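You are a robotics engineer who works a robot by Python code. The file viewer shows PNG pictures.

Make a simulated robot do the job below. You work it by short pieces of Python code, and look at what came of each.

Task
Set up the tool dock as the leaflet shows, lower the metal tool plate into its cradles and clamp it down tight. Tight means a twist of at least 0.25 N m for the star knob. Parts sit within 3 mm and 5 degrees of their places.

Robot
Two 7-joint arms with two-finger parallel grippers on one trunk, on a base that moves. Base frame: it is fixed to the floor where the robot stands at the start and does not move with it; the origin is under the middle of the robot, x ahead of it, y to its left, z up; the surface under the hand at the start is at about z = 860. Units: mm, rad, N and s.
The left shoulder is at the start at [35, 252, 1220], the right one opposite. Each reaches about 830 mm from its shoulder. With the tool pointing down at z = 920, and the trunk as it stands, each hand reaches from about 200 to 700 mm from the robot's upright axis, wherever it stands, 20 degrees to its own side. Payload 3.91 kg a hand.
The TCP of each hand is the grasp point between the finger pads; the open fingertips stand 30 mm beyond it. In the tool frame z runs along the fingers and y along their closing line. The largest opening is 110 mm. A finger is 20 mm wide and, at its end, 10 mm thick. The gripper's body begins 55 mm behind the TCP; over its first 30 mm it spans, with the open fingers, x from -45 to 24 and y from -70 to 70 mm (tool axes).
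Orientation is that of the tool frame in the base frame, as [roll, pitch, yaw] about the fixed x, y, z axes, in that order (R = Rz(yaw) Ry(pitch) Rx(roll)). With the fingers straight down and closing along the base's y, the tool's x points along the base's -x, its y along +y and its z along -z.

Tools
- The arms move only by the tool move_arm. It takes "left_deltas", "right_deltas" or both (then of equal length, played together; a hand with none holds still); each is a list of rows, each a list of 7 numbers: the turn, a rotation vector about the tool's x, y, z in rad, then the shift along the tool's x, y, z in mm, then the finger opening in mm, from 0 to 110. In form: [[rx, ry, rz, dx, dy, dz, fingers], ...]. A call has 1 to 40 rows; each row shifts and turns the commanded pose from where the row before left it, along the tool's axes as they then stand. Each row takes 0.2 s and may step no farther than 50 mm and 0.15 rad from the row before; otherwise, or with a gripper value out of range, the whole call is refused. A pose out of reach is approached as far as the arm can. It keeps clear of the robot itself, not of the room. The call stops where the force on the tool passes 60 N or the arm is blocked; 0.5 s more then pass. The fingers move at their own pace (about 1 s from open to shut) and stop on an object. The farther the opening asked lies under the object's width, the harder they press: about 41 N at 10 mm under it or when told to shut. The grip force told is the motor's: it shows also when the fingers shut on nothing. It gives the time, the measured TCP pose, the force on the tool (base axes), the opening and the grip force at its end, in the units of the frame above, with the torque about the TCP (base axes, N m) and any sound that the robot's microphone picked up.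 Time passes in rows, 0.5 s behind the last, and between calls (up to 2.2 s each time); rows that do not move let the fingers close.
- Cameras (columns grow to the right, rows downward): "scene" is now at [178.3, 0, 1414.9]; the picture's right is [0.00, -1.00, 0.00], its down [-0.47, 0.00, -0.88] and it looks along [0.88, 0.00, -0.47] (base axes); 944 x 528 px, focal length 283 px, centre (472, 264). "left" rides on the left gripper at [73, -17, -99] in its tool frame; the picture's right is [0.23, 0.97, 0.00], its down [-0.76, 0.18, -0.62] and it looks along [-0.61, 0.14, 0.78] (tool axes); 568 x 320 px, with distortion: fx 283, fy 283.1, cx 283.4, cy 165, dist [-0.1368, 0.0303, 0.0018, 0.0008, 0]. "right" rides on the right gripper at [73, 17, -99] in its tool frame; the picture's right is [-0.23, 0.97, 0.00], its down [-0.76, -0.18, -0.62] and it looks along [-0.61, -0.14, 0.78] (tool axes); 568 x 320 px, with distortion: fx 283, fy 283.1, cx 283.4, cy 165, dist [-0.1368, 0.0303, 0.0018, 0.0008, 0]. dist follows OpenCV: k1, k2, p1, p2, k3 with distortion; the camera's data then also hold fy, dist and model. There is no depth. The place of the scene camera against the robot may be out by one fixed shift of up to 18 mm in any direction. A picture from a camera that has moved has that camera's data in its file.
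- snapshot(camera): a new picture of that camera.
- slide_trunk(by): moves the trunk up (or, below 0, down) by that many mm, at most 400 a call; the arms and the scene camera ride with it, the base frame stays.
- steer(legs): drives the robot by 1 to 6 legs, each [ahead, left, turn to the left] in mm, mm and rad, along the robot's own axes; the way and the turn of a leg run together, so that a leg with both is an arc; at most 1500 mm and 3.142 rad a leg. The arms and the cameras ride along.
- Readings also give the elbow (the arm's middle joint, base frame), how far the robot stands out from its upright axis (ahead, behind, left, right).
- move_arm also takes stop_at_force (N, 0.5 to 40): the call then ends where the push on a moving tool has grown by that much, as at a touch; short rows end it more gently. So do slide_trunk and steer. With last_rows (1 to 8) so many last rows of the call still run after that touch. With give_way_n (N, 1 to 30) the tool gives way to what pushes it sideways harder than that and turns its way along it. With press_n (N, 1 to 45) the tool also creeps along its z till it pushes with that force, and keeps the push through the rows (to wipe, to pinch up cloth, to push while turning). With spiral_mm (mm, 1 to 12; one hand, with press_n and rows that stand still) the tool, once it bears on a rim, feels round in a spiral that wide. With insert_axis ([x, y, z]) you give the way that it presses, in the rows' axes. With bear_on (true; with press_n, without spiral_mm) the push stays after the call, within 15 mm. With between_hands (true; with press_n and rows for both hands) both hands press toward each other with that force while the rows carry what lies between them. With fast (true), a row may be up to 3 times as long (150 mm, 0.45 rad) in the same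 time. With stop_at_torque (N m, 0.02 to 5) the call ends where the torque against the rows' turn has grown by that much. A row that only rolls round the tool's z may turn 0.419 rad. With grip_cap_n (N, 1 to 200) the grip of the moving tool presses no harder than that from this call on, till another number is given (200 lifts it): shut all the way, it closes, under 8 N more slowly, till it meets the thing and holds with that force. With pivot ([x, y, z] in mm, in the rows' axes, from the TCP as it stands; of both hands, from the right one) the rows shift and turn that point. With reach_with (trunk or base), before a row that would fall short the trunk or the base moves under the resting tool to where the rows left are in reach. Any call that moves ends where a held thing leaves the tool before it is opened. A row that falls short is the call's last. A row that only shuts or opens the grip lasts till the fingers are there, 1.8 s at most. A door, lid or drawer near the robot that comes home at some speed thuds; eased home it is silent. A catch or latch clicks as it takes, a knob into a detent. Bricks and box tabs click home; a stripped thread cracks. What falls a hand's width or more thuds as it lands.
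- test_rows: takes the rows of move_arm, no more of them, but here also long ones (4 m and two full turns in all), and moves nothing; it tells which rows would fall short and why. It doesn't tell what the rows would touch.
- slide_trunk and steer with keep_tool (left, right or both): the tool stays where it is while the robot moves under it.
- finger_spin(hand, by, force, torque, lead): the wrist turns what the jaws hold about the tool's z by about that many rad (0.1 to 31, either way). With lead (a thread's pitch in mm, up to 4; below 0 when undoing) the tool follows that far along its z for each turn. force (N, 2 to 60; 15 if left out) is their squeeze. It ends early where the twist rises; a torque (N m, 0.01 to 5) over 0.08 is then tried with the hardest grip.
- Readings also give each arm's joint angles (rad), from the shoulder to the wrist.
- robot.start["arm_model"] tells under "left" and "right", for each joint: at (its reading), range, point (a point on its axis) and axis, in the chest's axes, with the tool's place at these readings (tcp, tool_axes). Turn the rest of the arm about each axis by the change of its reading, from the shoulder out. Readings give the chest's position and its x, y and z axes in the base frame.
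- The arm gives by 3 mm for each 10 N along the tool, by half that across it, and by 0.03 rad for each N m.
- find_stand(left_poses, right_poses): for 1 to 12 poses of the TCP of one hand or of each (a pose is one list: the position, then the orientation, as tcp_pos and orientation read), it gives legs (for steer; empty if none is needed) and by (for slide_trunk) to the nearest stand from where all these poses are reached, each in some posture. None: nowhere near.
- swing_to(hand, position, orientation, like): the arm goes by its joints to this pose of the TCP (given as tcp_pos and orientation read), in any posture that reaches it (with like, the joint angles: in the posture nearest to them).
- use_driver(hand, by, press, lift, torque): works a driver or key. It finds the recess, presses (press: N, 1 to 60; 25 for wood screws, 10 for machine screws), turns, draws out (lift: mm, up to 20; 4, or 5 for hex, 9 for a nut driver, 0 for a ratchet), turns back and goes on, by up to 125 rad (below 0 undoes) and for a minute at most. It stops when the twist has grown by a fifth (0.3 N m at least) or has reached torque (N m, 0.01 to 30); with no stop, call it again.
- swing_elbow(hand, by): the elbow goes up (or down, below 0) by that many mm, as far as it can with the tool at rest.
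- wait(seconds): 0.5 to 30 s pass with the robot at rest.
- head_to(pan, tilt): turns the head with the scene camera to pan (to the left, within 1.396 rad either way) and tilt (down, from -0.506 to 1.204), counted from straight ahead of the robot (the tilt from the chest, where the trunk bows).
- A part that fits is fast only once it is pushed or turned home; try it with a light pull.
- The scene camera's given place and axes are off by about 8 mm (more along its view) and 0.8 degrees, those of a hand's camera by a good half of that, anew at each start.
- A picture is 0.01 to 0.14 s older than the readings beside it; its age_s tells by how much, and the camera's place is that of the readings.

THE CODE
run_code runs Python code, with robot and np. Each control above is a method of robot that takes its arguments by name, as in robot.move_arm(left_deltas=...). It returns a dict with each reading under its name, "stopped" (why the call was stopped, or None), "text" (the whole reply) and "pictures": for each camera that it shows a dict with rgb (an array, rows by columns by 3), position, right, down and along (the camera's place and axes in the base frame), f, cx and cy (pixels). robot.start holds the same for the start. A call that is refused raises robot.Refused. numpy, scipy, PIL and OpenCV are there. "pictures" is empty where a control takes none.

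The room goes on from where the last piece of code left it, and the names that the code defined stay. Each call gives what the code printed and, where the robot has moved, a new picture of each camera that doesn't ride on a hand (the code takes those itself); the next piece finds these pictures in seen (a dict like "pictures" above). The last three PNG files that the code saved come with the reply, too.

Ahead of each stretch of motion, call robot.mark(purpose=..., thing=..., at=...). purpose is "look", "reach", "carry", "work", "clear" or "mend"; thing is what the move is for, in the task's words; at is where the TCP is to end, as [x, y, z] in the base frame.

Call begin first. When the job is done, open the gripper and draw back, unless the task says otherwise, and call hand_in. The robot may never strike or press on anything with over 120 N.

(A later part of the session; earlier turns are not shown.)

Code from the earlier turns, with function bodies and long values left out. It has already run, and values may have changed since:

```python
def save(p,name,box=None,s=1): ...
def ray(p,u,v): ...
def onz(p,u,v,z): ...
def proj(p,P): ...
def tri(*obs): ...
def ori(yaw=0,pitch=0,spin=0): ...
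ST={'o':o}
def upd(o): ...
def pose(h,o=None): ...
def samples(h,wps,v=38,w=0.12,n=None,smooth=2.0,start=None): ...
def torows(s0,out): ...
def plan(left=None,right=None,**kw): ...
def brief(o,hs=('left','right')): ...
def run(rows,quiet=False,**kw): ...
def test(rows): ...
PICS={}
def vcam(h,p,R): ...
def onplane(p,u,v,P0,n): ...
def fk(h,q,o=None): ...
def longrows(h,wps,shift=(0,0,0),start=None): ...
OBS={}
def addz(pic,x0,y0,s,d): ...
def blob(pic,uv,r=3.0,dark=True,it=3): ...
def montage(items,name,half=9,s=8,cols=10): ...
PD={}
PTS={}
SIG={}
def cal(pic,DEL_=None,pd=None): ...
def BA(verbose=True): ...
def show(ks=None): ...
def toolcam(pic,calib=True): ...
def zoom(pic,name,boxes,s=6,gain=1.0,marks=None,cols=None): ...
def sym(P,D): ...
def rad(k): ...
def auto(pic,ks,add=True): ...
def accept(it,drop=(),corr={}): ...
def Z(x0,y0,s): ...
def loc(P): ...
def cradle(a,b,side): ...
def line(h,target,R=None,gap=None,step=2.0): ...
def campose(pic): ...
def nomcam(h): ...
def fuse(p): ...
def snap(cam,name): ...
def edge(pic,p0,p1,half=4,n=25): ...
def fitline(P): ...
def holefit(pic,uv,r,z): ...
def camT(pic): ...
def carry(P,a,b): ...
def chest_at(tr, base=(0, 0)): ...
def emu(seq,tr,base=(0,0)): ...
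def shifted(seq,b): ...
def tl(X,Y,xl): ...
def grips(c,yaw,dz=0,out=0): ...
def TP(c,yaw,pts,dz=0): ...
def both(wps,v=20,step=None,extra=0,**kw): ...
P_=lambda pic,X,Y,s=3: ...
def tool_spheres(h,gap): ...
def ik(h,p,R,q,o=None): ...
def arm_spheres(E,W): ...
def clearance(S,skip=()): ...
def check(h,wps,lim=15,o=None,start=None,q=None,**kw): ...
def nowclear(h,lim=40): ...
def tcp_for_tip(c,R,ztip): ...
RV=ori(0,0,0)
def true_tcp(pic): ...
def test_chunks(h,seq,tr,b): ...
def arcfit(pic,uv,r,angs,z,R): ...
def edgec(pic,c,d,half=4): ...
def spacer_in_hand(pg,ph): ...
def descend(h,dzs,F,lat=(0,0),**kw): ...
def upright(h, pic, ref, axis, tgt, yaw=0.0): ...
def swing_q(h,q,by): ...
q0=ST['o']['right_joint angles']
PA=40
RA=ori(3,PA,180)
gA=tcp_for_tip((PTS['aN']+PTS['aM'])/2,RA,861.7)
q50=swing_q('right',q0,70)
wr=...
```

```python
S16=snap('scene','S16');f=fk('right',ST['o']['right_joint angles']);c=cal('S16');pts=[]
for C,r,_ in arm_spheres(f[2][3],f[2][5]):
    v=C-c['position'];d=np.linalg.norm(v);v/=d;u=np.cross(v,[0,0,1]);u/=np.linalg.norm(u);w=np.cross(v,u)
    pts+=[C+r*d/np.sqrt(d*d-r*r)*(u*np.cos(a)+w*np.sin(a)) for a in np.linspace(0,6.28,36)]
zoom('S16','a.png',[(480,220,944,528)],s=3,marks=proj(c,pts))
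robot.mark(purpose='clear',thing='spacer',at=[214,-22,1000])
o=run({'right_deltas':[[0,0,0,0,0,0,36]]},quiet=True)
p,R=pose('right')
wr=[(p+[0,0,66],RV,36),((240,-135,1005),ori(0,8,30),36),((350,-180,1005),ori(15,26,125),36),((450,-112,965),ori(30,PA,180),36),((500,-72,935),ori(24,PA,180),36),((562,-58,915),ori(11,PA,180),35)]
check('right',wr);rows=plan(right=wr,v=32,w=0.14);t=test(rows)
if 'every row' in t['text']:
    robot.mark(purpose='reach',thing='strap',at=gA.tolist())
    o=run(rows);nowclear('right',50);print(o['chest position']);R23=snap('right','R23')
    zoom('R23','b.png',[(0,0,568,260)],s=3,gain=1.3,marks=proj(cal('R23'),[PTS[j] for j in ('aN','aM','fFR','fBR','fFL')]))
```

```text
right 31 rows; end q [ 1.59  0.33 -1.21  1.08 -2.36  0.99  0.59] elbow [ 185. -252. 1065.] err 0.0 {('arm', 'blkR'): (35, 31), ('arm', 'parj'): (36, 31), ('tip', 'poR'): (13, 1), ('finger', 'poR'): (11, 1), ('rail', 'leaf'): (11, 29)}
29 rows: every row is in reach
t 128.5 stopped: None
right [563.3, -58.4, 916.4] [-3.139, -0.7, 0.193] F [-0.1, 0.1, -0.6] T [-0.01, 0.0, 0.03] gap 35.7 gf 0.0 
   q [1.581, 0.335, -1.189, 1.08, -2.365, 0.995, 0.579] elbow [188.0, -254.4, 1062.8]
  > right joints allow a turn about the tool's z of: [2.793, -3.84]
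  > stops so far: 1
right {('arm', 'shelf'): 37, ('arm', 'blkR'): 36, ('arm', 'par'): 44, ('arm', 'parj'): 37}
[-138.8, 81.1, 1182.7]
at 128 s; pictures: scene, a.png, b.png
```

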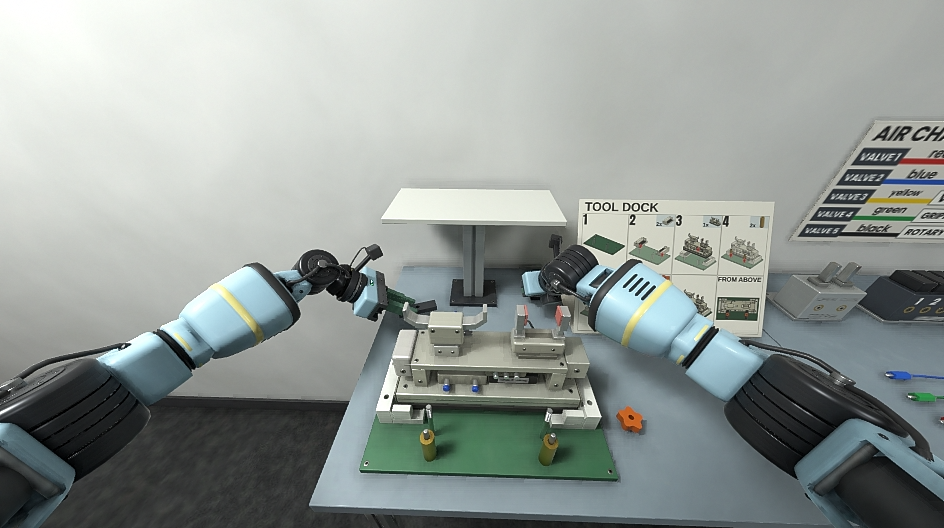

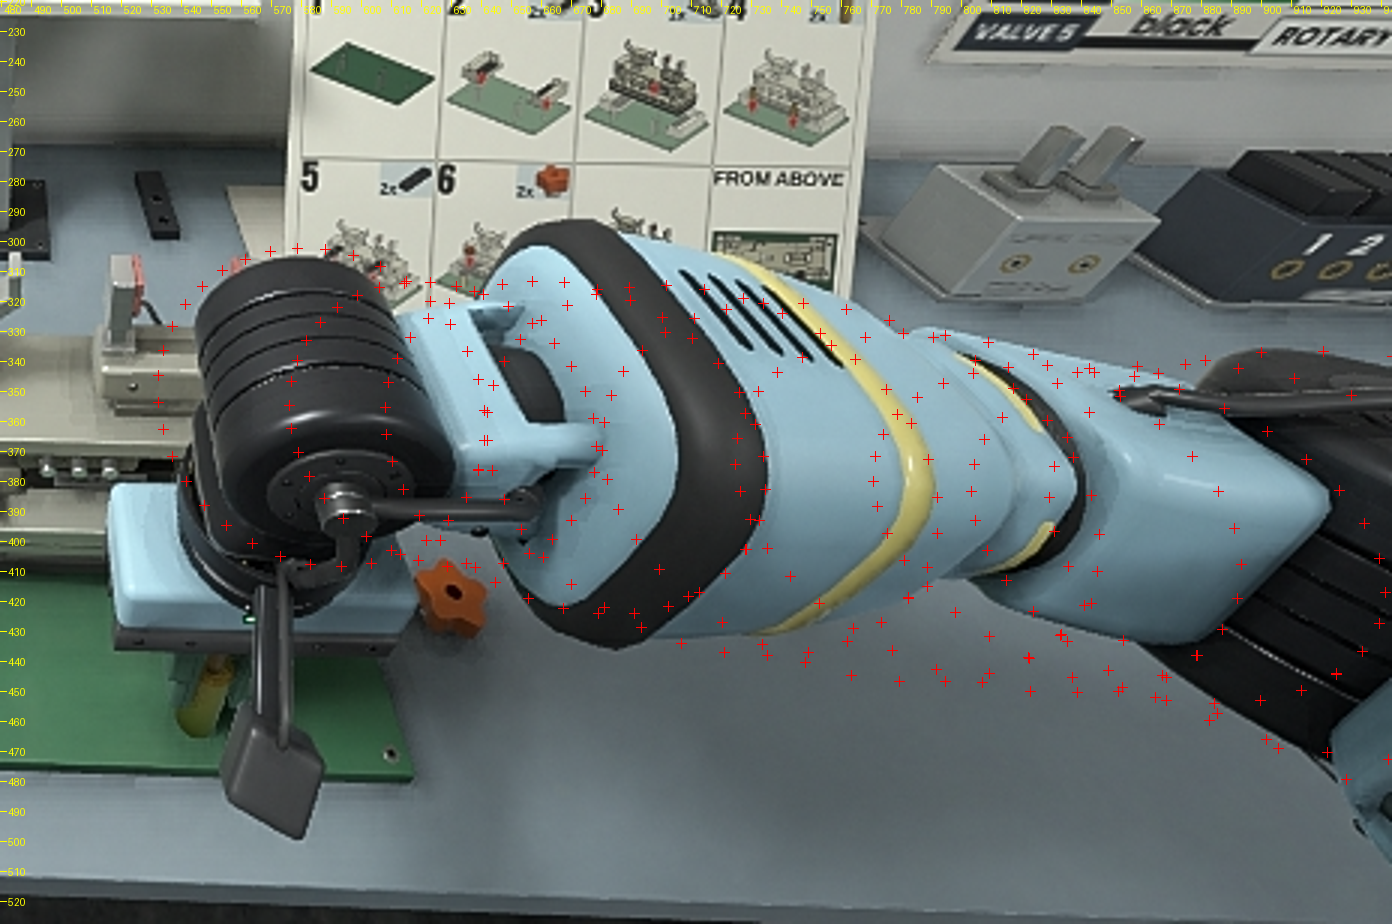

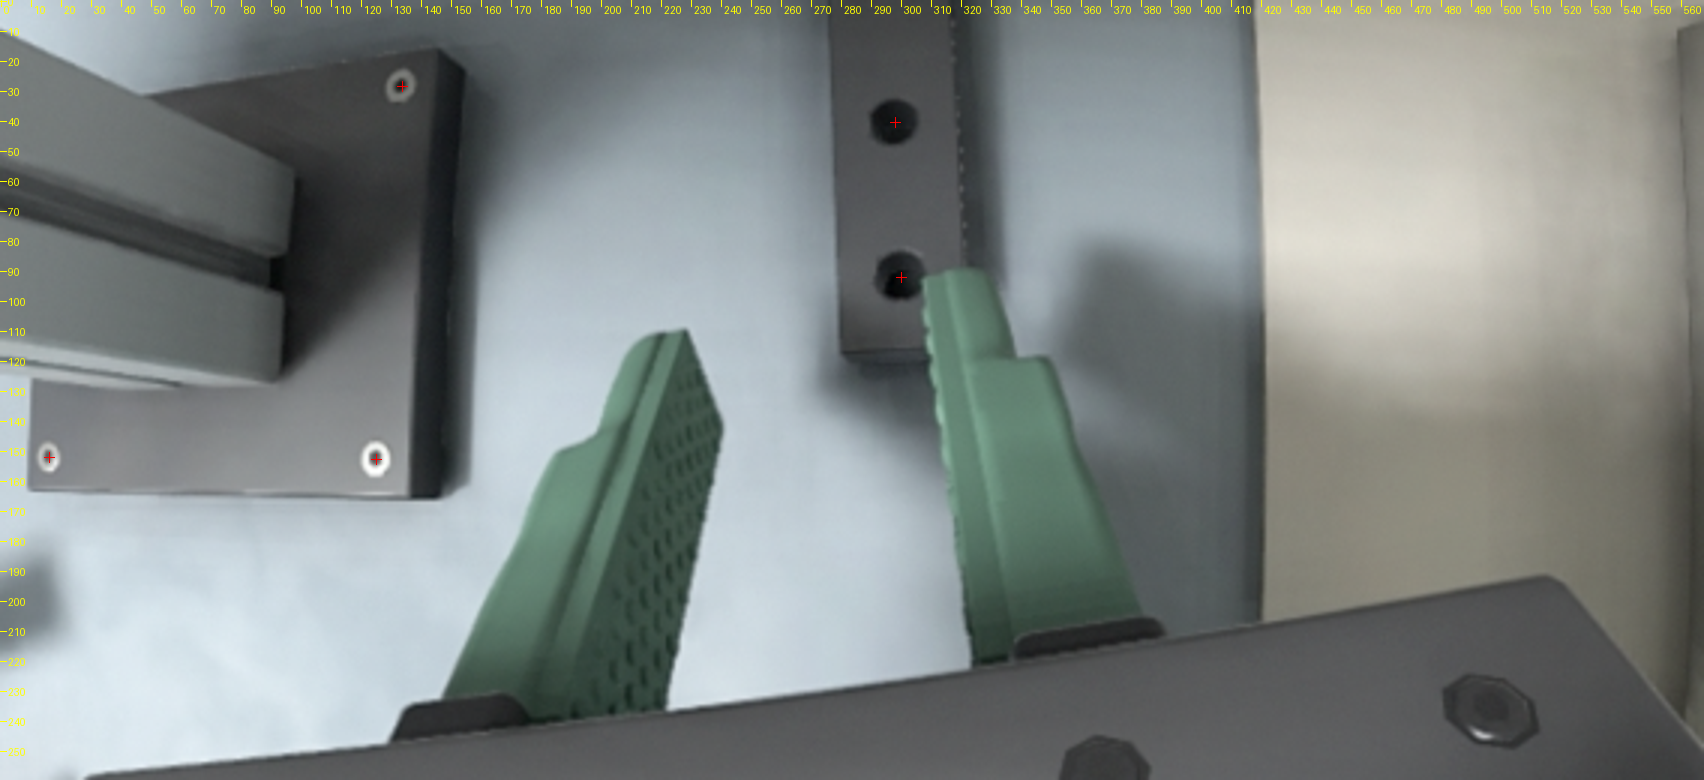

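```python
def arm_spheres2(pts):
    W=pts[5];u=pts[4]-W;u/=np.linalg.norm(u)
    return [(W+u*d,r,'arm') for d,r in[(0,50),(45,38),(92,64),(130,59),(165,49),(205,38),(250,48)]]+[(pts[3],62,'arm')]
def check(h,wps,lim=15,o=None,start=None,q=None,**kw):
    o=o or ST['o'];s0,out=samples(h,wps,start=start,**kw);q=o[h+'_joint angles'] if q is None else q;worst={}
    for i,(p,R,g) in enumerate(out):
        q=ik(h,p,R,q,o);f=fk(h,q,o)
        S=[(p+R@np.array(s[:3]),s[3],s[4]) for s in tool_spheres(h,max(g,20))]+arm_spheres2(f[2])
        for k,d in clearance(S).items():
            if d<worst.get(k,(1e9,))[0]: worst[k]=(round(d),i+1)
    print(h,len(out),'rows; end q',q.round(2),'elbow',f[2][3].round(),'err',np.linalg.norm(f[0]-p).round(1),{k:v for k,v in worst.items() if v[0]<(lim*2.2 if k[0]=='arm' else lim)})
    return q
def nowclear(h,lim=40):
    f=fk(h,ST['o'][h+'_joint angles']);print(h,{k:round(v) for k,v in clearance(arm_spheres2(f[2])).items() if v<lim})
it=auto('R23',['aN','aM','fFR','fBR','fFL']);BA(False);show(['aN','aM']);nowclear('right')
q0=ST['o']['right_joint angles']
for back in(0,6):
  gA=tcp_for_tip((PTS['aN']+PTS['aM'])/2-[back,0.3*back/6,0],RA,861.7)
  wr=[(gA+[-8,0,18],RA,35),(gA,RA,34)]
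  for by in(0,40,80): print(back,by,end=' ');check('right',wr,q=q0 if by==0 else swing_q('right',q0,by),v=10)
```

```text
aN [599.9 -65.7 873.2] [0.3 0.3 0.5]
aM [630.  -64.1 873.2] [0.3 0.3 0.5]
right {('arm', 'shelf'): 37, ('arm', 'blkR'): 24, ('arm', 'par'): 39, ('arm', 'parj'): 34}
0 0 right 8 rows; end q [ 1.62  0.14 -1.19  0.67 -2.39  0.88  0.57] elbow [ 198. -189. 1072.] err 0.1 {('arm', 'shelf'): (21, 5), ('tip', 'table'): (4, 8), ('arm', 'deck'): (28, 8), ('arm', 'blkR'): (13, 8), ('arm', 'par'): (25, 8), ('arm', 'parj'): (27, 7), ('rail', 'leaf'): (10, 4)}
0 40 right 8 rows; end q [ 1.72  0.16 -1.49  0.67 -2.16  0.8   0.66] elbow [ 204. -194. 1095.] err 0.1 {('arm', 'shelf'): (21, 5), ('tip', 'table'): (4, 8), ('arm', 'blkR'): (22, 8), ('arm', 'par'): (31, 8), ('arm', 'parj'): (31, 8), ('rail', 'leaf'): (10, 4)}
0 80 right 8 rows; end q [ 1.81  0.16 -1.79  0.67 -1.93  0.71  0.73] elbow [ 209. -193. 1117.] err 0.1 {('arm', 'shelf'): (21, 5), ('tip', 'table'): (4, 8), ('arm', 'blkR'): (30, 8), ('arm', 'parj'): (32, 8), ('rail', 'leaf'): (10, 4)}
6 0 right 7 rows; end q [ 1.61  0.17 -1.19  0.74 -2.41  0.9   0.6 ] elbow [ 196. -199. 1069.] err 0.1 {('arm', 'shelf'): (24, 4), ('tip', 'table'): (4, 7), ('arm', 'deck'): (27, 7), ('arm', 'blkR'): (10, 7), ('arm', 'par'): (24, 7), ('arm', 'parj'): (27, 7), ('rail', 'leaf'): (10, 4)}
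6 40 right 7 rows; end q [ 1.72  0.2  -1.5   0.74 -2.19  0.81  0.71] elbow [ 203. -205. 1094.] err 0.1 {('arm', 'shelf'): (24, 4), ('tip', 'table'): (4, 7), ('arm', 'blkR'): (20, 7), ('arm', 'par'): (31, 7), ('arm', 'parj'): (30, 6), ('rail', 'leaf'): (10, 4)}
6 80 right 7 rows; end q [ 1.82  0.19 -1.81  0.74 -1.97  0.72  0.78] elbow [ 208. -203. 1120.] err 0.1 {('arm', 'shelf'): (24, 4), ('tip', 'table'): (4, 7), ('arm', 'blkR'): (29, 7), ('arm', 'parj'): (31, 5), ('rail', 'leaf'): (10, 4)}
at 128 s; pictures: none, as the robot has not moved
```

```python
gA=tcp_for_tip((PTS['aN']+PTS['aM'])/2,RA,861.7)
o=upd(robot.swing_elbow(hand='right',by=50));brief(o,['right']);nowclear('right')
wr=[(gA+[-8,0,18],RA,35),(gA,RA,34)];check('right',wr,v=10)
o=run(plan(right=wr,v=9,smooth=1.0),stop_at_force=4);nowclear('right')
R24=snap('right','R24');print(true_tcp('R24')[0])
zoom('R24','b.png',[(130,0,430,240)],s=3,gain=1.3,marks=proj(cal('R24'),[PTS[j] for j in ('aN','aM','fFR','fBR')]))
```

```text
t 129.7 stopped: None
right [563.5, -58.8, 916.0] [-3.141, -0.7, 0.193] F [0.2, -1.0, -1.1] T [-0.01, 0.01, -0.01] gap 35.7 gf 0.2 
   q [1.773, 0.368, -1.585, 1.08, -2.145, 0.836, 0.74] elbow [195.8, -260.4, 1114.5]
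  > stops so far: 1
right {('arm', 'shelf'): 38, ('arm', 'parj'): 38}
right 8 rows; end q [ 1.74  0.16 -1.57  0.66 -2.11  0.78  0.68] elbow [ 205. -194. 1100.] err 0.1 {('arm', 'shelf'): (21, 5), ('tip', 'table'): (4, 8), ('arm', 'blkR'): (24, 8), ('arm', 'par'): (32, 8), ('arm', 'parj'): (31, 8), ('rail', 'leaf'): (10, 4)}
t 132.2 stopped: None
right [602.3, -66.5, 891.5] [-3.139, -0.693, 0.054] F [0.0, 0.6, 0.1] T [0.02, -0.02, -0.02] gap 34.3 gf 0.0 
   q [1.737, 0.176, -1.56, 0.689, -2.117, 0.784, 0.684] elbow [205.0, -200.4, 1097.1]
  > right joints allow a turn about the tool's z of: [2.443, -3.665]
  > stops so far: 1
right {('arm', 'shelf'): 30, ('arm', 'deck'): 39, ('arm', 'blkR'): 24, ('arm', 'par'): 33, ('arm', 'parj'): 31}
[601.65 -66.43 892.11]
at 132 s; pictures: scene, b.png
```

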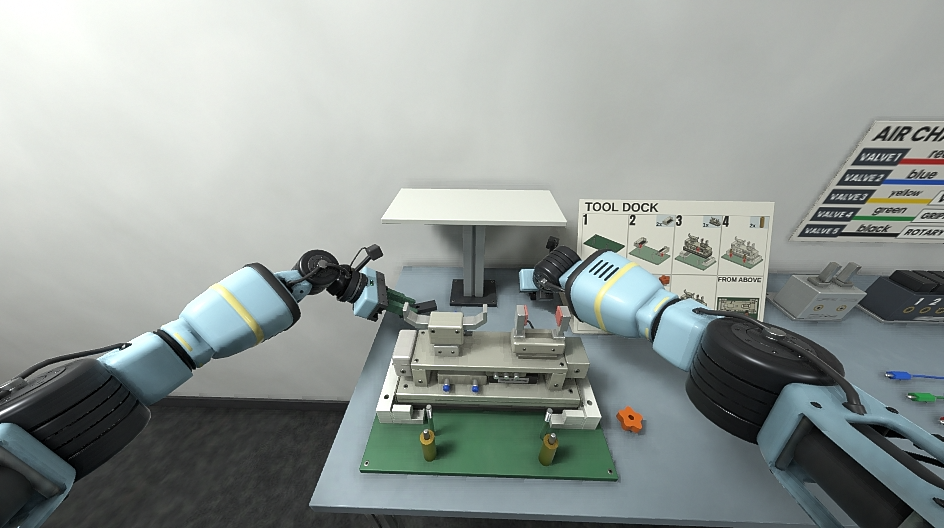

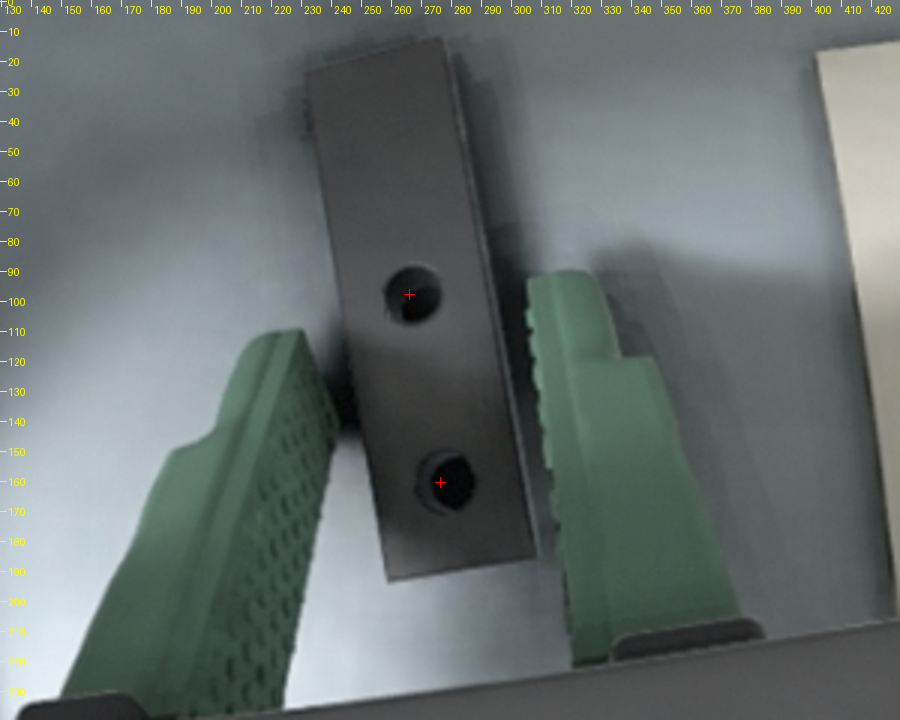

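```python
o=run({'right_deltas':[[0,0,0,0,0,0,0]]});R25=snap('right','R25')
zoom('R25','b.png',[(130,0,430,240)],s=3,gain=1.3)
pl,Rl=pose('left');pr,Rr=pose('right')
wr1=[(pr+[-8,0,17],Rr),((562,-58,915),ori(11,PA,180)),((500,-72,935),ori(24,PA,180)),((450,-115,968),ori(30,PA,180)),((390,-190,1000),ori(22,PA,180))]
wl1=[((470,285,965),ori(-62,50,180)),((385,315,1000),ori(-35,50,180))]
qr=check('right',wr1,v=30);ql=check('left',wl1,v=30)
rows1=plan(left=wl1,right=wr1,v=28);test(rows1)
RPL=ori(0,50,180);RPR=ori(0,PA,180)
plL=tcp_for_tip((229,153.1),RPL,930.5);plR=tcp_for_tip((229,-22.5),RPR,930.5);print(plL,plR)
for db in(55,65,80):
    o2=dict(ST['o']);o2['chest position']=list(np.array(o2['chest position'])-[db,0,0])
    wl2=[((235,290,1000),ori(-8,50,180)),((205,215,997),RPL),(plL+[0,0,33],RPL),(plL,RPL)]
    wr2=[((235,-165,1003),ori(5,PA,180)),((212,-90,1000),RPR),(plR+[0,0,33],RPR),(plR,RPR)]
    check('left',wl2,o=o2,q=ql,start=(np.array(wl1[-1][0])-[db,0,0],wl1[-1][1]));check('right',wr2,o=o2,q=qr,start=(np.array(wr1[-1][0])-[db,0,0],wr1[-1][1]))
    print(db,robot.test_rows(left_deltas=longrows('left',wl1+shifted(wl2,(-db,0))))['text'][:150],robot.test_rows(right_deltas=longrows('right',wr1+shifted(wr2,(-db,0))))['text'][:150])
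```

```text
t 132.8 stopped: None
right [602.4, -66.4, 891.5] [-3.139, -0.693, 0.054] F [1.0, -0.2, 0.8] T [-0.01, -0.09, -0.03] gap 23.2 gf 40.9 
   q [1.737, 0.176, -1.56, 0.688, -2.117, 0.784, 0.682] elbow [205.0, -200.4, 1097.1]
  > right joints allow a turn about the tool's z of: [2.443, -3.665]
  > stops so far: 1
right 12 rows; end q [ 1.87  1.1  -1.55  1.98 -2.02  0.93  0.63] elbow [  58. -453. 1160.] err 0.1 {('arm', 'shelf'): (25, 1), ('tip', 'table'): (10, 1), ('arm', 'blkR'): (28, 1), ('arm', 'parj'): (32, 1), ('rail', 'leaf'): (9, 1)}
left 8 rows; end q [ 1.67  1.1  -1.38  2.   -2.04  0.73  0.42] elbow [  48.  617. 1130.] err 0.0 {}
13 rows: every row is in reach
[212.45 153.1  957.44] [217.38 -22.5  959.91]
left 11 rows; end q [ 1.52  0.47 -1.5   2.3  -2.85  1.83  1.58] elbow [ 104.  457. 1042.] err 0.1 {('tip', 'stL'): (7, 10), ('tip', 'poL'): (10, 10), ('finger', 'poL'): (5, 11)}
right 10 rows; end q [ 1.77  0.59 -1.63  2.3  -2.49  1.66  1.7 ] elbow [ 113. -330. 1117.] err 0.1 {('tip', 'stR'): (6, 10), ('finger', 'stR'): (14, 10), ('tip', 'poR'): (11, 10), ('finger', 'poR'): (6, 10)}
55 every row is in reach every row is in reach
left 11 rows; end q [ 1.52  0.47 -1.5   2.27 -2.84  1.81  1.57] elbow [  94.  459. 1045.] err 0.1 {('tip', 'stL'): (7, 10), ('tip', 'poL'): (10, 10), ('finger', 'poL'): (5, 11)}
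right 10 rows; end q [ 1.78  0.59 -1.63  2.27 -2.49  1.63  1.68] elbow [ 103. -331. 1119.] err 0.1 {('tip', 'stR'): (6, 10), ('finger', 'stR'): (14, 10), ('tip', 'poR'): (11, 10), ('finger', 'poR'): (6, 10)}
65 every row is in reach every row is in reach
left 11 rows; end q [ 1.53  0.48 -1.48  2.23 -2.83  1.76  1.55] elbow [  80.  460. 1048.] err 0.1 {('tip', 'stL'): (7, 10), ('tip', 'poL'): (10, 10), ('finger', 'poL'): (5, 11)}
right 10 rows; end q [ 1.78  0.59 -1.62  2.23 -2.48  1.6   1.64] elbow [  89. -331. 1120.] err 0.1 {('tip', 'stR'): (6, 10), ('finger', 'stR'): (14, 10), ('tip', 'poR'): (11, 10), ('finger', 'poR'): (6, 10)}
80 every row is in reach every row is in reach
at 133 s; pictures: scene, b.png
```

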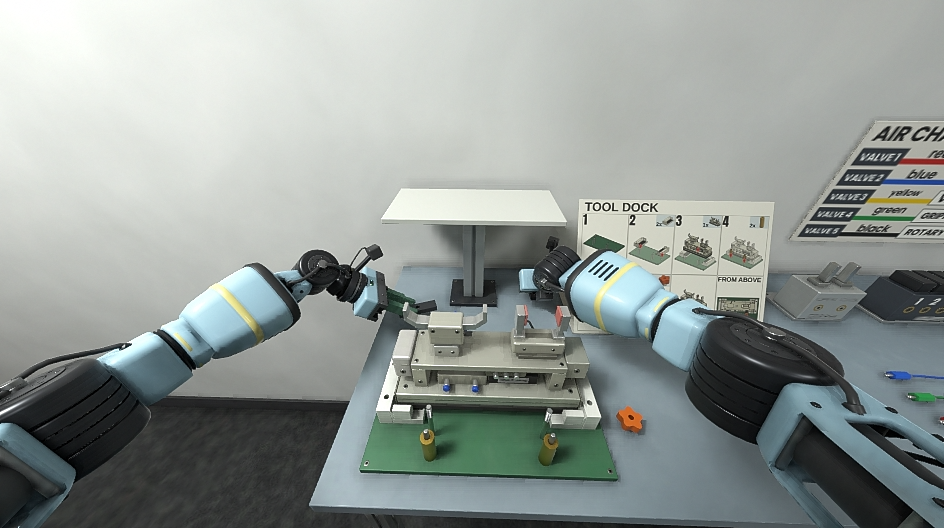

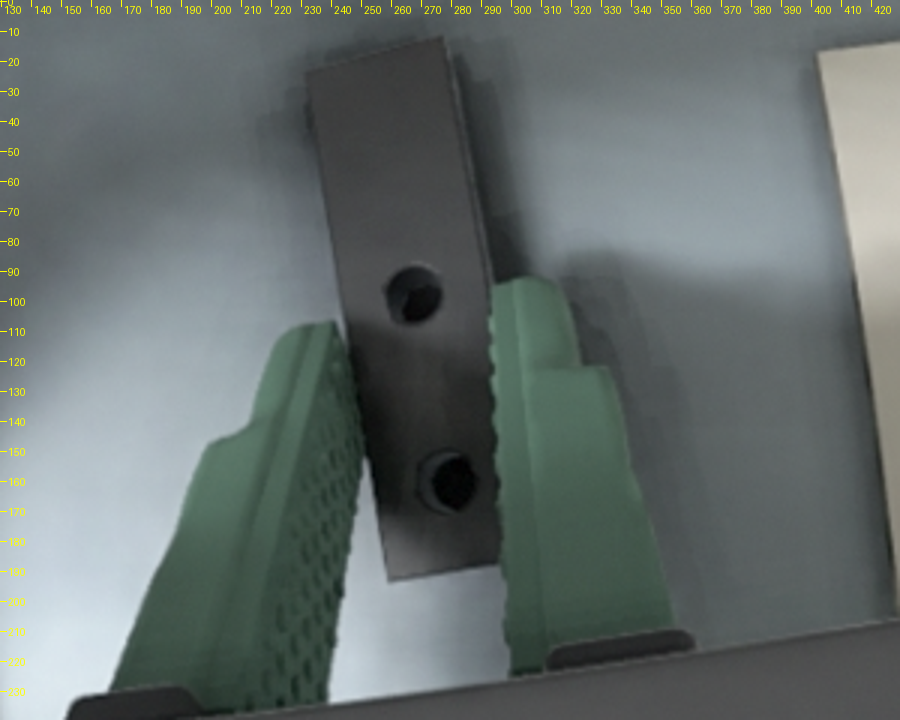

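```python
robot.mark(purpose='carry',thing='straps',at=plL.tolist())
o=run(rows1)
o=upd(robot.steer(legs=[[-65,0,0]]));brief(o);print(o['robot x, y, heading'])
wl2=[((225,300,1000),ori(-8,50,180)),((203,208,992),RPL)]
wr2=[((228,-175,1003),ori(5,PA,180)),((208,-78,995),RPR)]
check('left',wl2);check('right',wr2);rows=plan(left=wl2,right=wr2,v=28);t=test(rows)
if 'every row' in t['text']:
    o=run(rows);L28=snap('left','L28');R26=snap('right','R26')
    ks=['poL','stL','poR','stR','sFL','sFR','nLn','nRn','k2']
    zoom('L18','b.png',[('L28',0,0,568,260),('R26',0,0,568,260)],s=3,cols=1,gain=1.2,marks={k:proj(cal(k),[PTS[j] for j in ks]) for k in('L28','R26')})
```

```text
t 135.9 stopped: None
left [385.5, 316.7, 999.2] [3.136, -0.869, -0.612] F [0.4, 0.4, -1.6] T [0.09, 0.03, 0.0] gap 23.1 gf 41.2 
   q [1.635, 1.101, -1.335, 1.998, -2.023, 0.745, 0.389] elbow [45.2, 617.6, 1124.2]
right [387.4, -185.2, 1000.2] [3.133, -0.701, 0.382] F [0.1, 0.8, -2.9] T [-0.03, 0.06, 0.02] gap 23.2 gf 40.8 
   q [1.883, 1.094, -1.564, 1.995, -2.053, 0.942, 0.672] elbow [59.8, -452.1, 1160.8]
  > left joints allow a turn about the tool's z of: [4.189, -3.665]
  > right joints allow a turn about the tool's z of: [2.443, -4.014]
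  > stops so far: 1
t 137.4 stopped: None
left [321.4, 316.7, 999.1] [3.138, -0.867, -0.614] F [-0.8, -0.2, -1.1] T [0.02, 0.03, -0.05] gap 23.1 gf 41.4 
   q [1.635, 1.101, -1.335, 1.998, -2.023, 0.745, 0.387] elbow [-16.1, 615.9, 1125.7]
right [323.5, -186.5, 999.1] [3.133, -0.697, 0.384] F [-0.2, 0.3, -2.3] T [-0.02, 0.05, 0.01] gap 23.2 gf 40.8 
   q [1.881, 1.098, -1.564, 1.993, -2.051, 0.939, 0.668] elbow [-5.6, -451.2, 1158.9]
  > stops so far: 1
[-238.5, 81.3, 0.003]
left 9 rows; end q [ 1.52  0.65 -1.38  2.43 -2.76  1.82  1.5 ] elbow [  73.  511. 1059.] err 0.2 {}
right 8 rows; end q [ 1.84  0.79 -1.57  2.41 -2.4   1.6   1.6 ] elbow [  71. -386. 1143.] err 0.1 {}
10 rows: every row is in reach
t 139.9 stopped: None
left [202.7, 208.6, 991.3] [3.139, -0.87, -0.003] F [-1.1, 0.1, -3.0] T [0.01, 0.07, 0.01] gap 23.1 gf 41.1 
   q [1.569, 0.658, -1.424, 2.431, -2.742, 1.792, 1.538] elbow [75.9, 515.2, 1070.7]
right [206.8, -77.0, 996.0] [3.141, -0.699, 0.003] F [1.7, 0.0, -2.5] T [0.0, 0.05, 0.01] gap 23.2 gf 41.2 
   q [1.841, 0.792, -1.567, 2.412, -2.395, 1.607, 1.602] elbow [72.0, -383.7, 1142.7]
  > left joints allow a turn about the tool's z of: [5.585, -1.571]
  > right joints allow a turn about the tool's z of: [1.92, -5.236]
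  > stops so far: 1
at 140 s; pictures: scene, b.png
```

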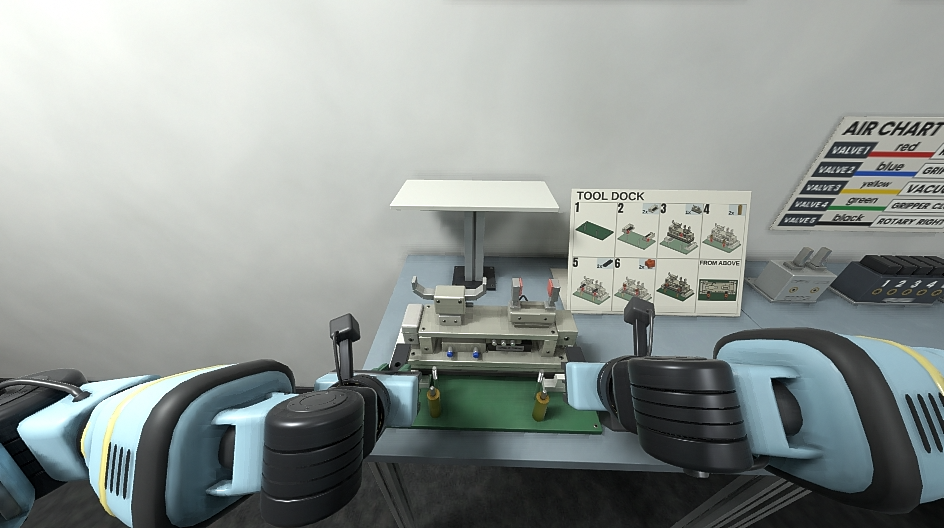

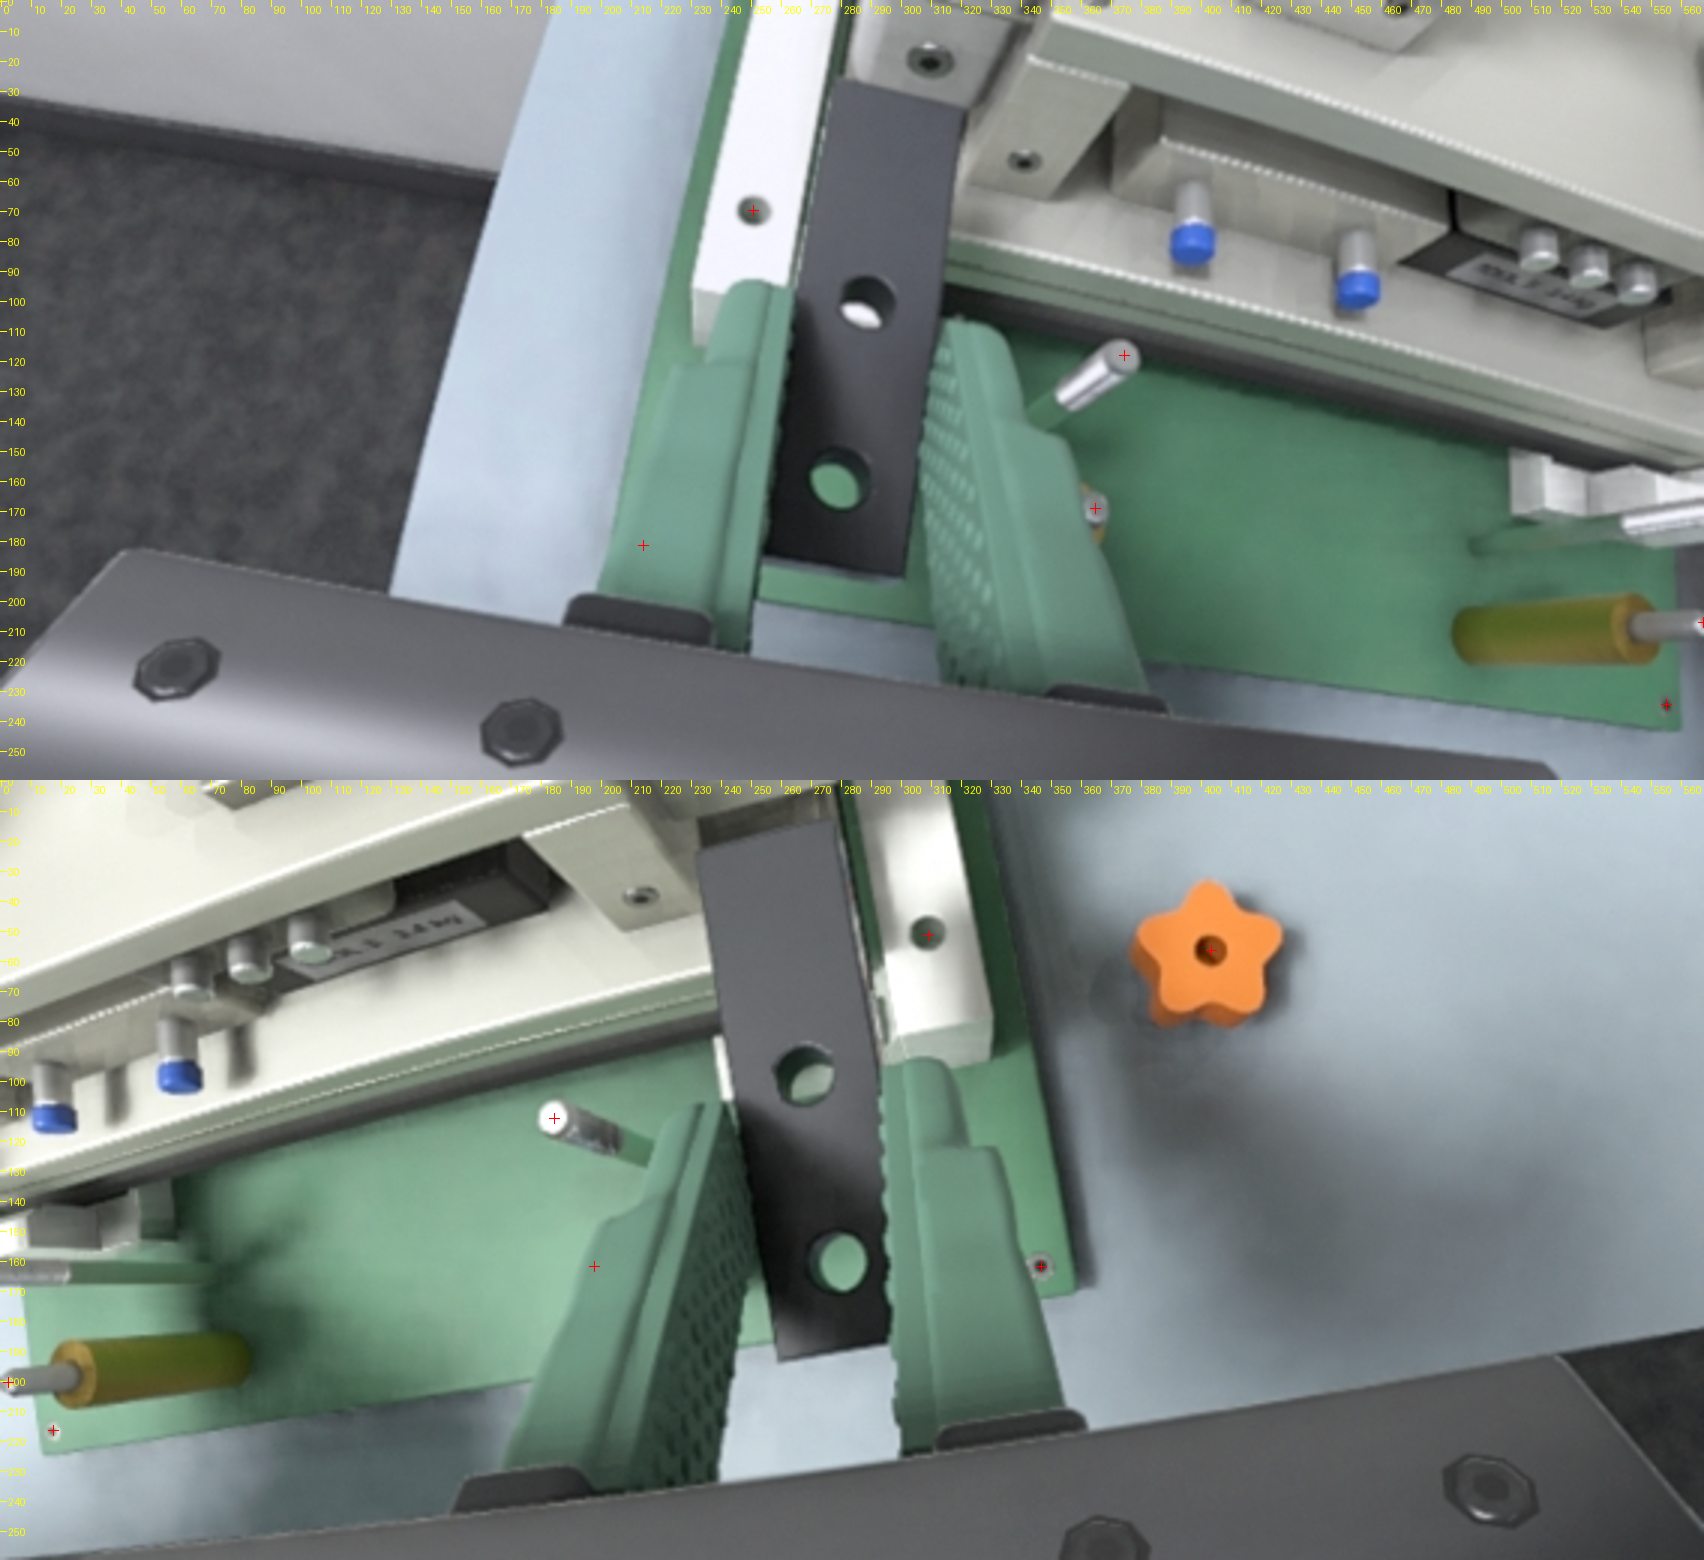

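```python
zoom('L28','a.png',[('L28',268,80,308,120),('L28',260,138,300,178),('L28',353,98,393,138),('L28',345,148,385,188),('R26',247,78,287,118),('R26',258,140,298,180),('R26',165,92,205,132),('R26',383,36,423,76),
 ('L26',268,80,308,120),('L26',260,138,300,178),('R25',247,78,287,118),('R25',258,140,298,180)],s=10,gain=1.8,cols=4)
```

```text
at 140 s; pictures: a.png
```

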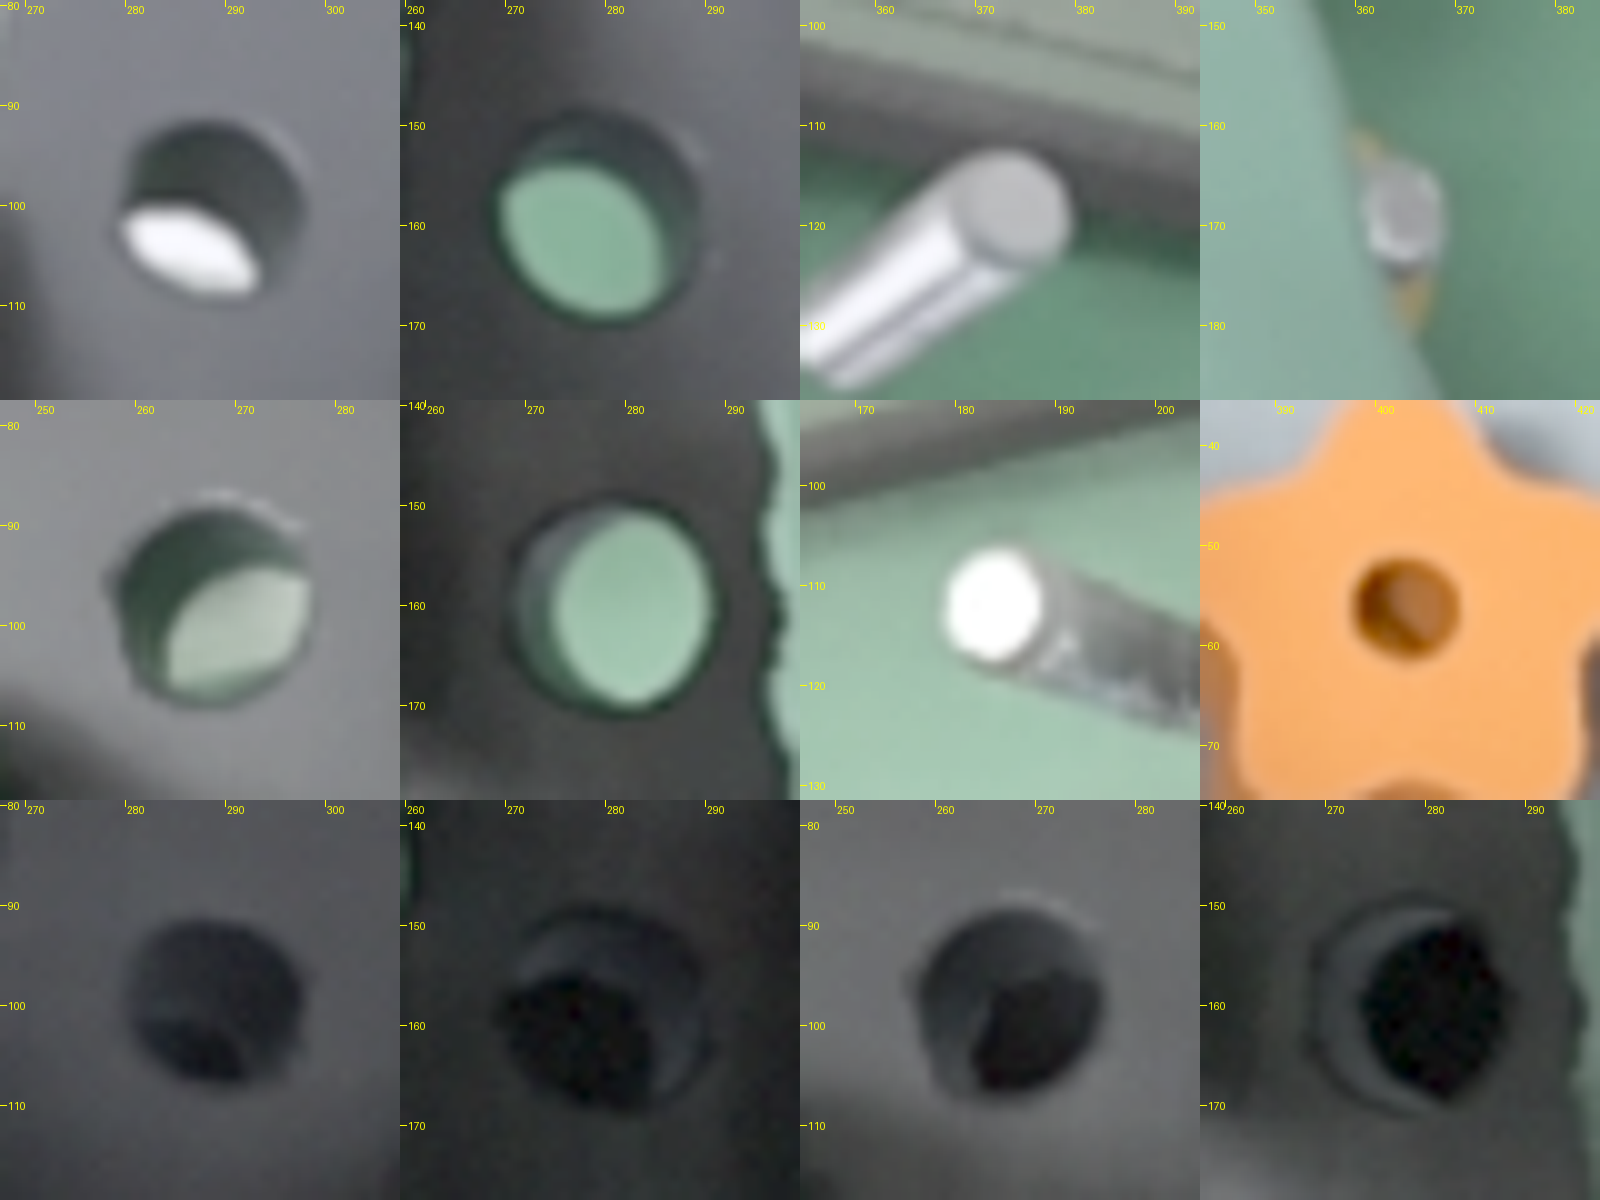

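```python
OBS[('L28','stL')]=np.array([373.8,118.1]);OBS[('L28','poL')]=np.array([365.1,168.3]);OBS[('L28','nLn')]=np.array([754/3-.5,210/3-.5]);OBS[('R26','stR')]=np.array([183.8,111.9]);OBS[('R26','k2')]=np.array([403.2,56.3]);OBS[('R26','nRn')]=np.array([928/3-.5,(933-780)/3-.5])
for k in(('L28','stL'),('L28','poL'),('R26','stR')): SIG[k]=0.3
it=auto('R26',['sFR','sFL'])+auto('L28',['sFR'])+auto('R25',['fBR'])
BA(False);show(['stL','poL','stR','poR']);print(PD['L28'],PD['R26'],PD['R25'],PD['L26'])
ST_={}
for h,pg,ph,uM,uH,st,po,edges in(('left','L26','L28',(289.0,100.2),(279.5,158.9),'stL','poL',[((320,42),(313,100))]),('right','R25','R26',(267.9,98.3),(278.4,160.2),'stR','poR',[((232.5,30),(243.5,105))])):
    M,Hh=carry([onz(cal(pg),*uM,873.1),onz(cal(pg),*uH,873.1)],pg,ph)
    up=camT(ph)[1]@camT(pg)[1].T@[0,0,1]
    yaws=[fitline(carry([onz(cal(pg),*p,873.1) for p in edge(ph,*e,half=3)],pg,ph))[1] for e in edges]
    sv=onz(cal(ph),*OBS[(ph,st)],PTS[st][2])
    print(h,'M',M,'H',Hh,'len',np.linalg.norm(M-Hh).round(2),'yaw',np.degrees(np.arctan2(*(M-Hh)[[1,0]])).round(2),yaws,'tool y',true_tcp(ph)[1][:,1].round(4).tolist(),'up',up.round(4).tolist(),'stud',sv,'posts yaw',np.degrees(np.arctan2(*(PTS[st]-PTS[po])[[1,0]])).round(2))
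    ST_[h]=dict(M=M,H=Hh,up=up,sv=sv,ph=ph,pg=pg)
```

```text
stL [244.2 153.2 954.2] [0.3 0.3 0.6]
poL [214.3 153.1 946.6] [0.3 0.3 0.6]
stR [244.1 -22.3 954.3] [0.3 0.3 0.6]
poR [214.4 -22.6 946.5] [0.3 0.3 0.6]
[-0.11 -0.03 -0.08  0.   -0.    0.  ] [-0.09 -0.02 -0.22 -0.    0.   -0.  ] [ 0.02  0.05  0.06  0.   -0.   -0.  ] [ 0.01  0.16 -0.19  0.   -0.   -0.  ]
left M [234.03 208.22 975.26] H [204.1  208.51 975.34] len 29.93 yaw -0.55 [np.float64(-1.5423510903714326)] tool y [-0.0029, -1.0, 0.0001] up [0.0027, -0.0022, 1.0] stud [244.14 153.28 954.21] posts yaw 0.17
right M [234.73 -77.09 977.16] H [204.98 -77.21 977.04] len 29.74 yaw 0.23 [np.float64(0.03654711848874345)] tool y [0.0042, -1.0, 0.0002] up [-0.0038, 0.0009, 1.0] stud [244.12 -22.3  954.32] posts yaw 0.42
at 140 s; pictures: none, as the robot has not moved
```

```python
W={}
for h,yaw in(('left',0.7),('right',0.05)):
    s=ST_[h];pn,Rn=upright(h,s['ph'],s['M'],s['up'],s['sv']+[0,0,17],yaw=np.radians(yaw));p,R=pose(h)
    W[h]=[(p+(pn-p)*[0.35,0.75,0.1],Rn),(pn,Rn,0,8)];print(pn)
o=run(plan(left=W['left'],right=W['right'],v=16));L29=snap('left','L29');R27=snap('right','R27')
def through(pics):
    bx=[];mk={}
    for pic in pics:
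        h=PICS[pic]['cam'];st,po=('stL','poL') if h=='left' else('stR','poR')
        bx+=[(pic,268,80,308,120),(pic,260,138,300,178)] if h=='left' else[(pic,247,78,287,118),(pic,258,140,298,180)]
        mk[pic]=proj(cal(pic),[PTS[k]+[r*np.cos(a),r*np.sin(a),0] for k,r in((st,4),(po,2.6)) for a in np.linspace(0,6.28,9)])
    zoom(pics[0],'a.png',bx,s=10,gain=1.8,cols=4,marks=mk)
it=auto('L29',['nLn','sFR'])+auto('R27',['k2','nRn','sFR','sFL']);BA(False);montage(it,'c.png')
through(['L29','R27'])
for h,pic in(('left','L29'),('right','R27')):
    s=ST_[h];X=carry([s['M'],s['H']],s['ph'],pic);st,po=('stL','poL') if h=='left' else('stR','poR');print(h,X,PTS[st]-X[0],PTS[po]-X[1],PD[pic][:3])
zoom('L18','b.png',[('L29',0,0,568,260),('R27',0,0,568,260)],s=2,cols=1,gain=1.2)
```

```text
[212.77 153.32 987.17]
[216.27 -22.25 990.27]
t 141.8 stopped: None
left [213.2, 151.5, 988.0] [3.14, -0.876, 0.009] F [0.3, 1.0, -1.4] T [-0.03, 0.08, 0.0] gap 23.1 gf 41.2 
   q [1.803, 0.459, -1.653, 2.297, -2.641, 1.773, 1.766] elbow [120.5, 455.6, 1121.1]
right [216.5, -23.9, 988.2] [3.141, -0.699, 0.003] F [-0.3, -0.3, -2.1] T [0.01, 0.04, 0.04] gap 23.2 gf 40.6 
   q [1.829, 0.599, -1.578, 2.299, -2.409, 1.663, 1.66] elbow [104.7, -332.3, 1135.8]
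  > left joints allow a turn about the tool's z of: [4.189, -1.571]
  > right joints allow a turn about the tool's z of: [1.92, -5.411]
  > stops so far: 1
left [[244.9  152.08 972.88]
 [214.96 152.03 972.78]] [ -0.77   1.11 -18.68] [ -0.8    1.06 -26.17] [0.12 0.18 0.15]
right [[245.66 -24.31 969.7 ]
 [215.91 -24.42 969.54]] [ -1.63   1.99 -15.38] [ -1.56   1.86 -23.05] [ 0.43 -0.09  0.26]
at 142 s; pictures: scene, c.png, a.png, b.png
```

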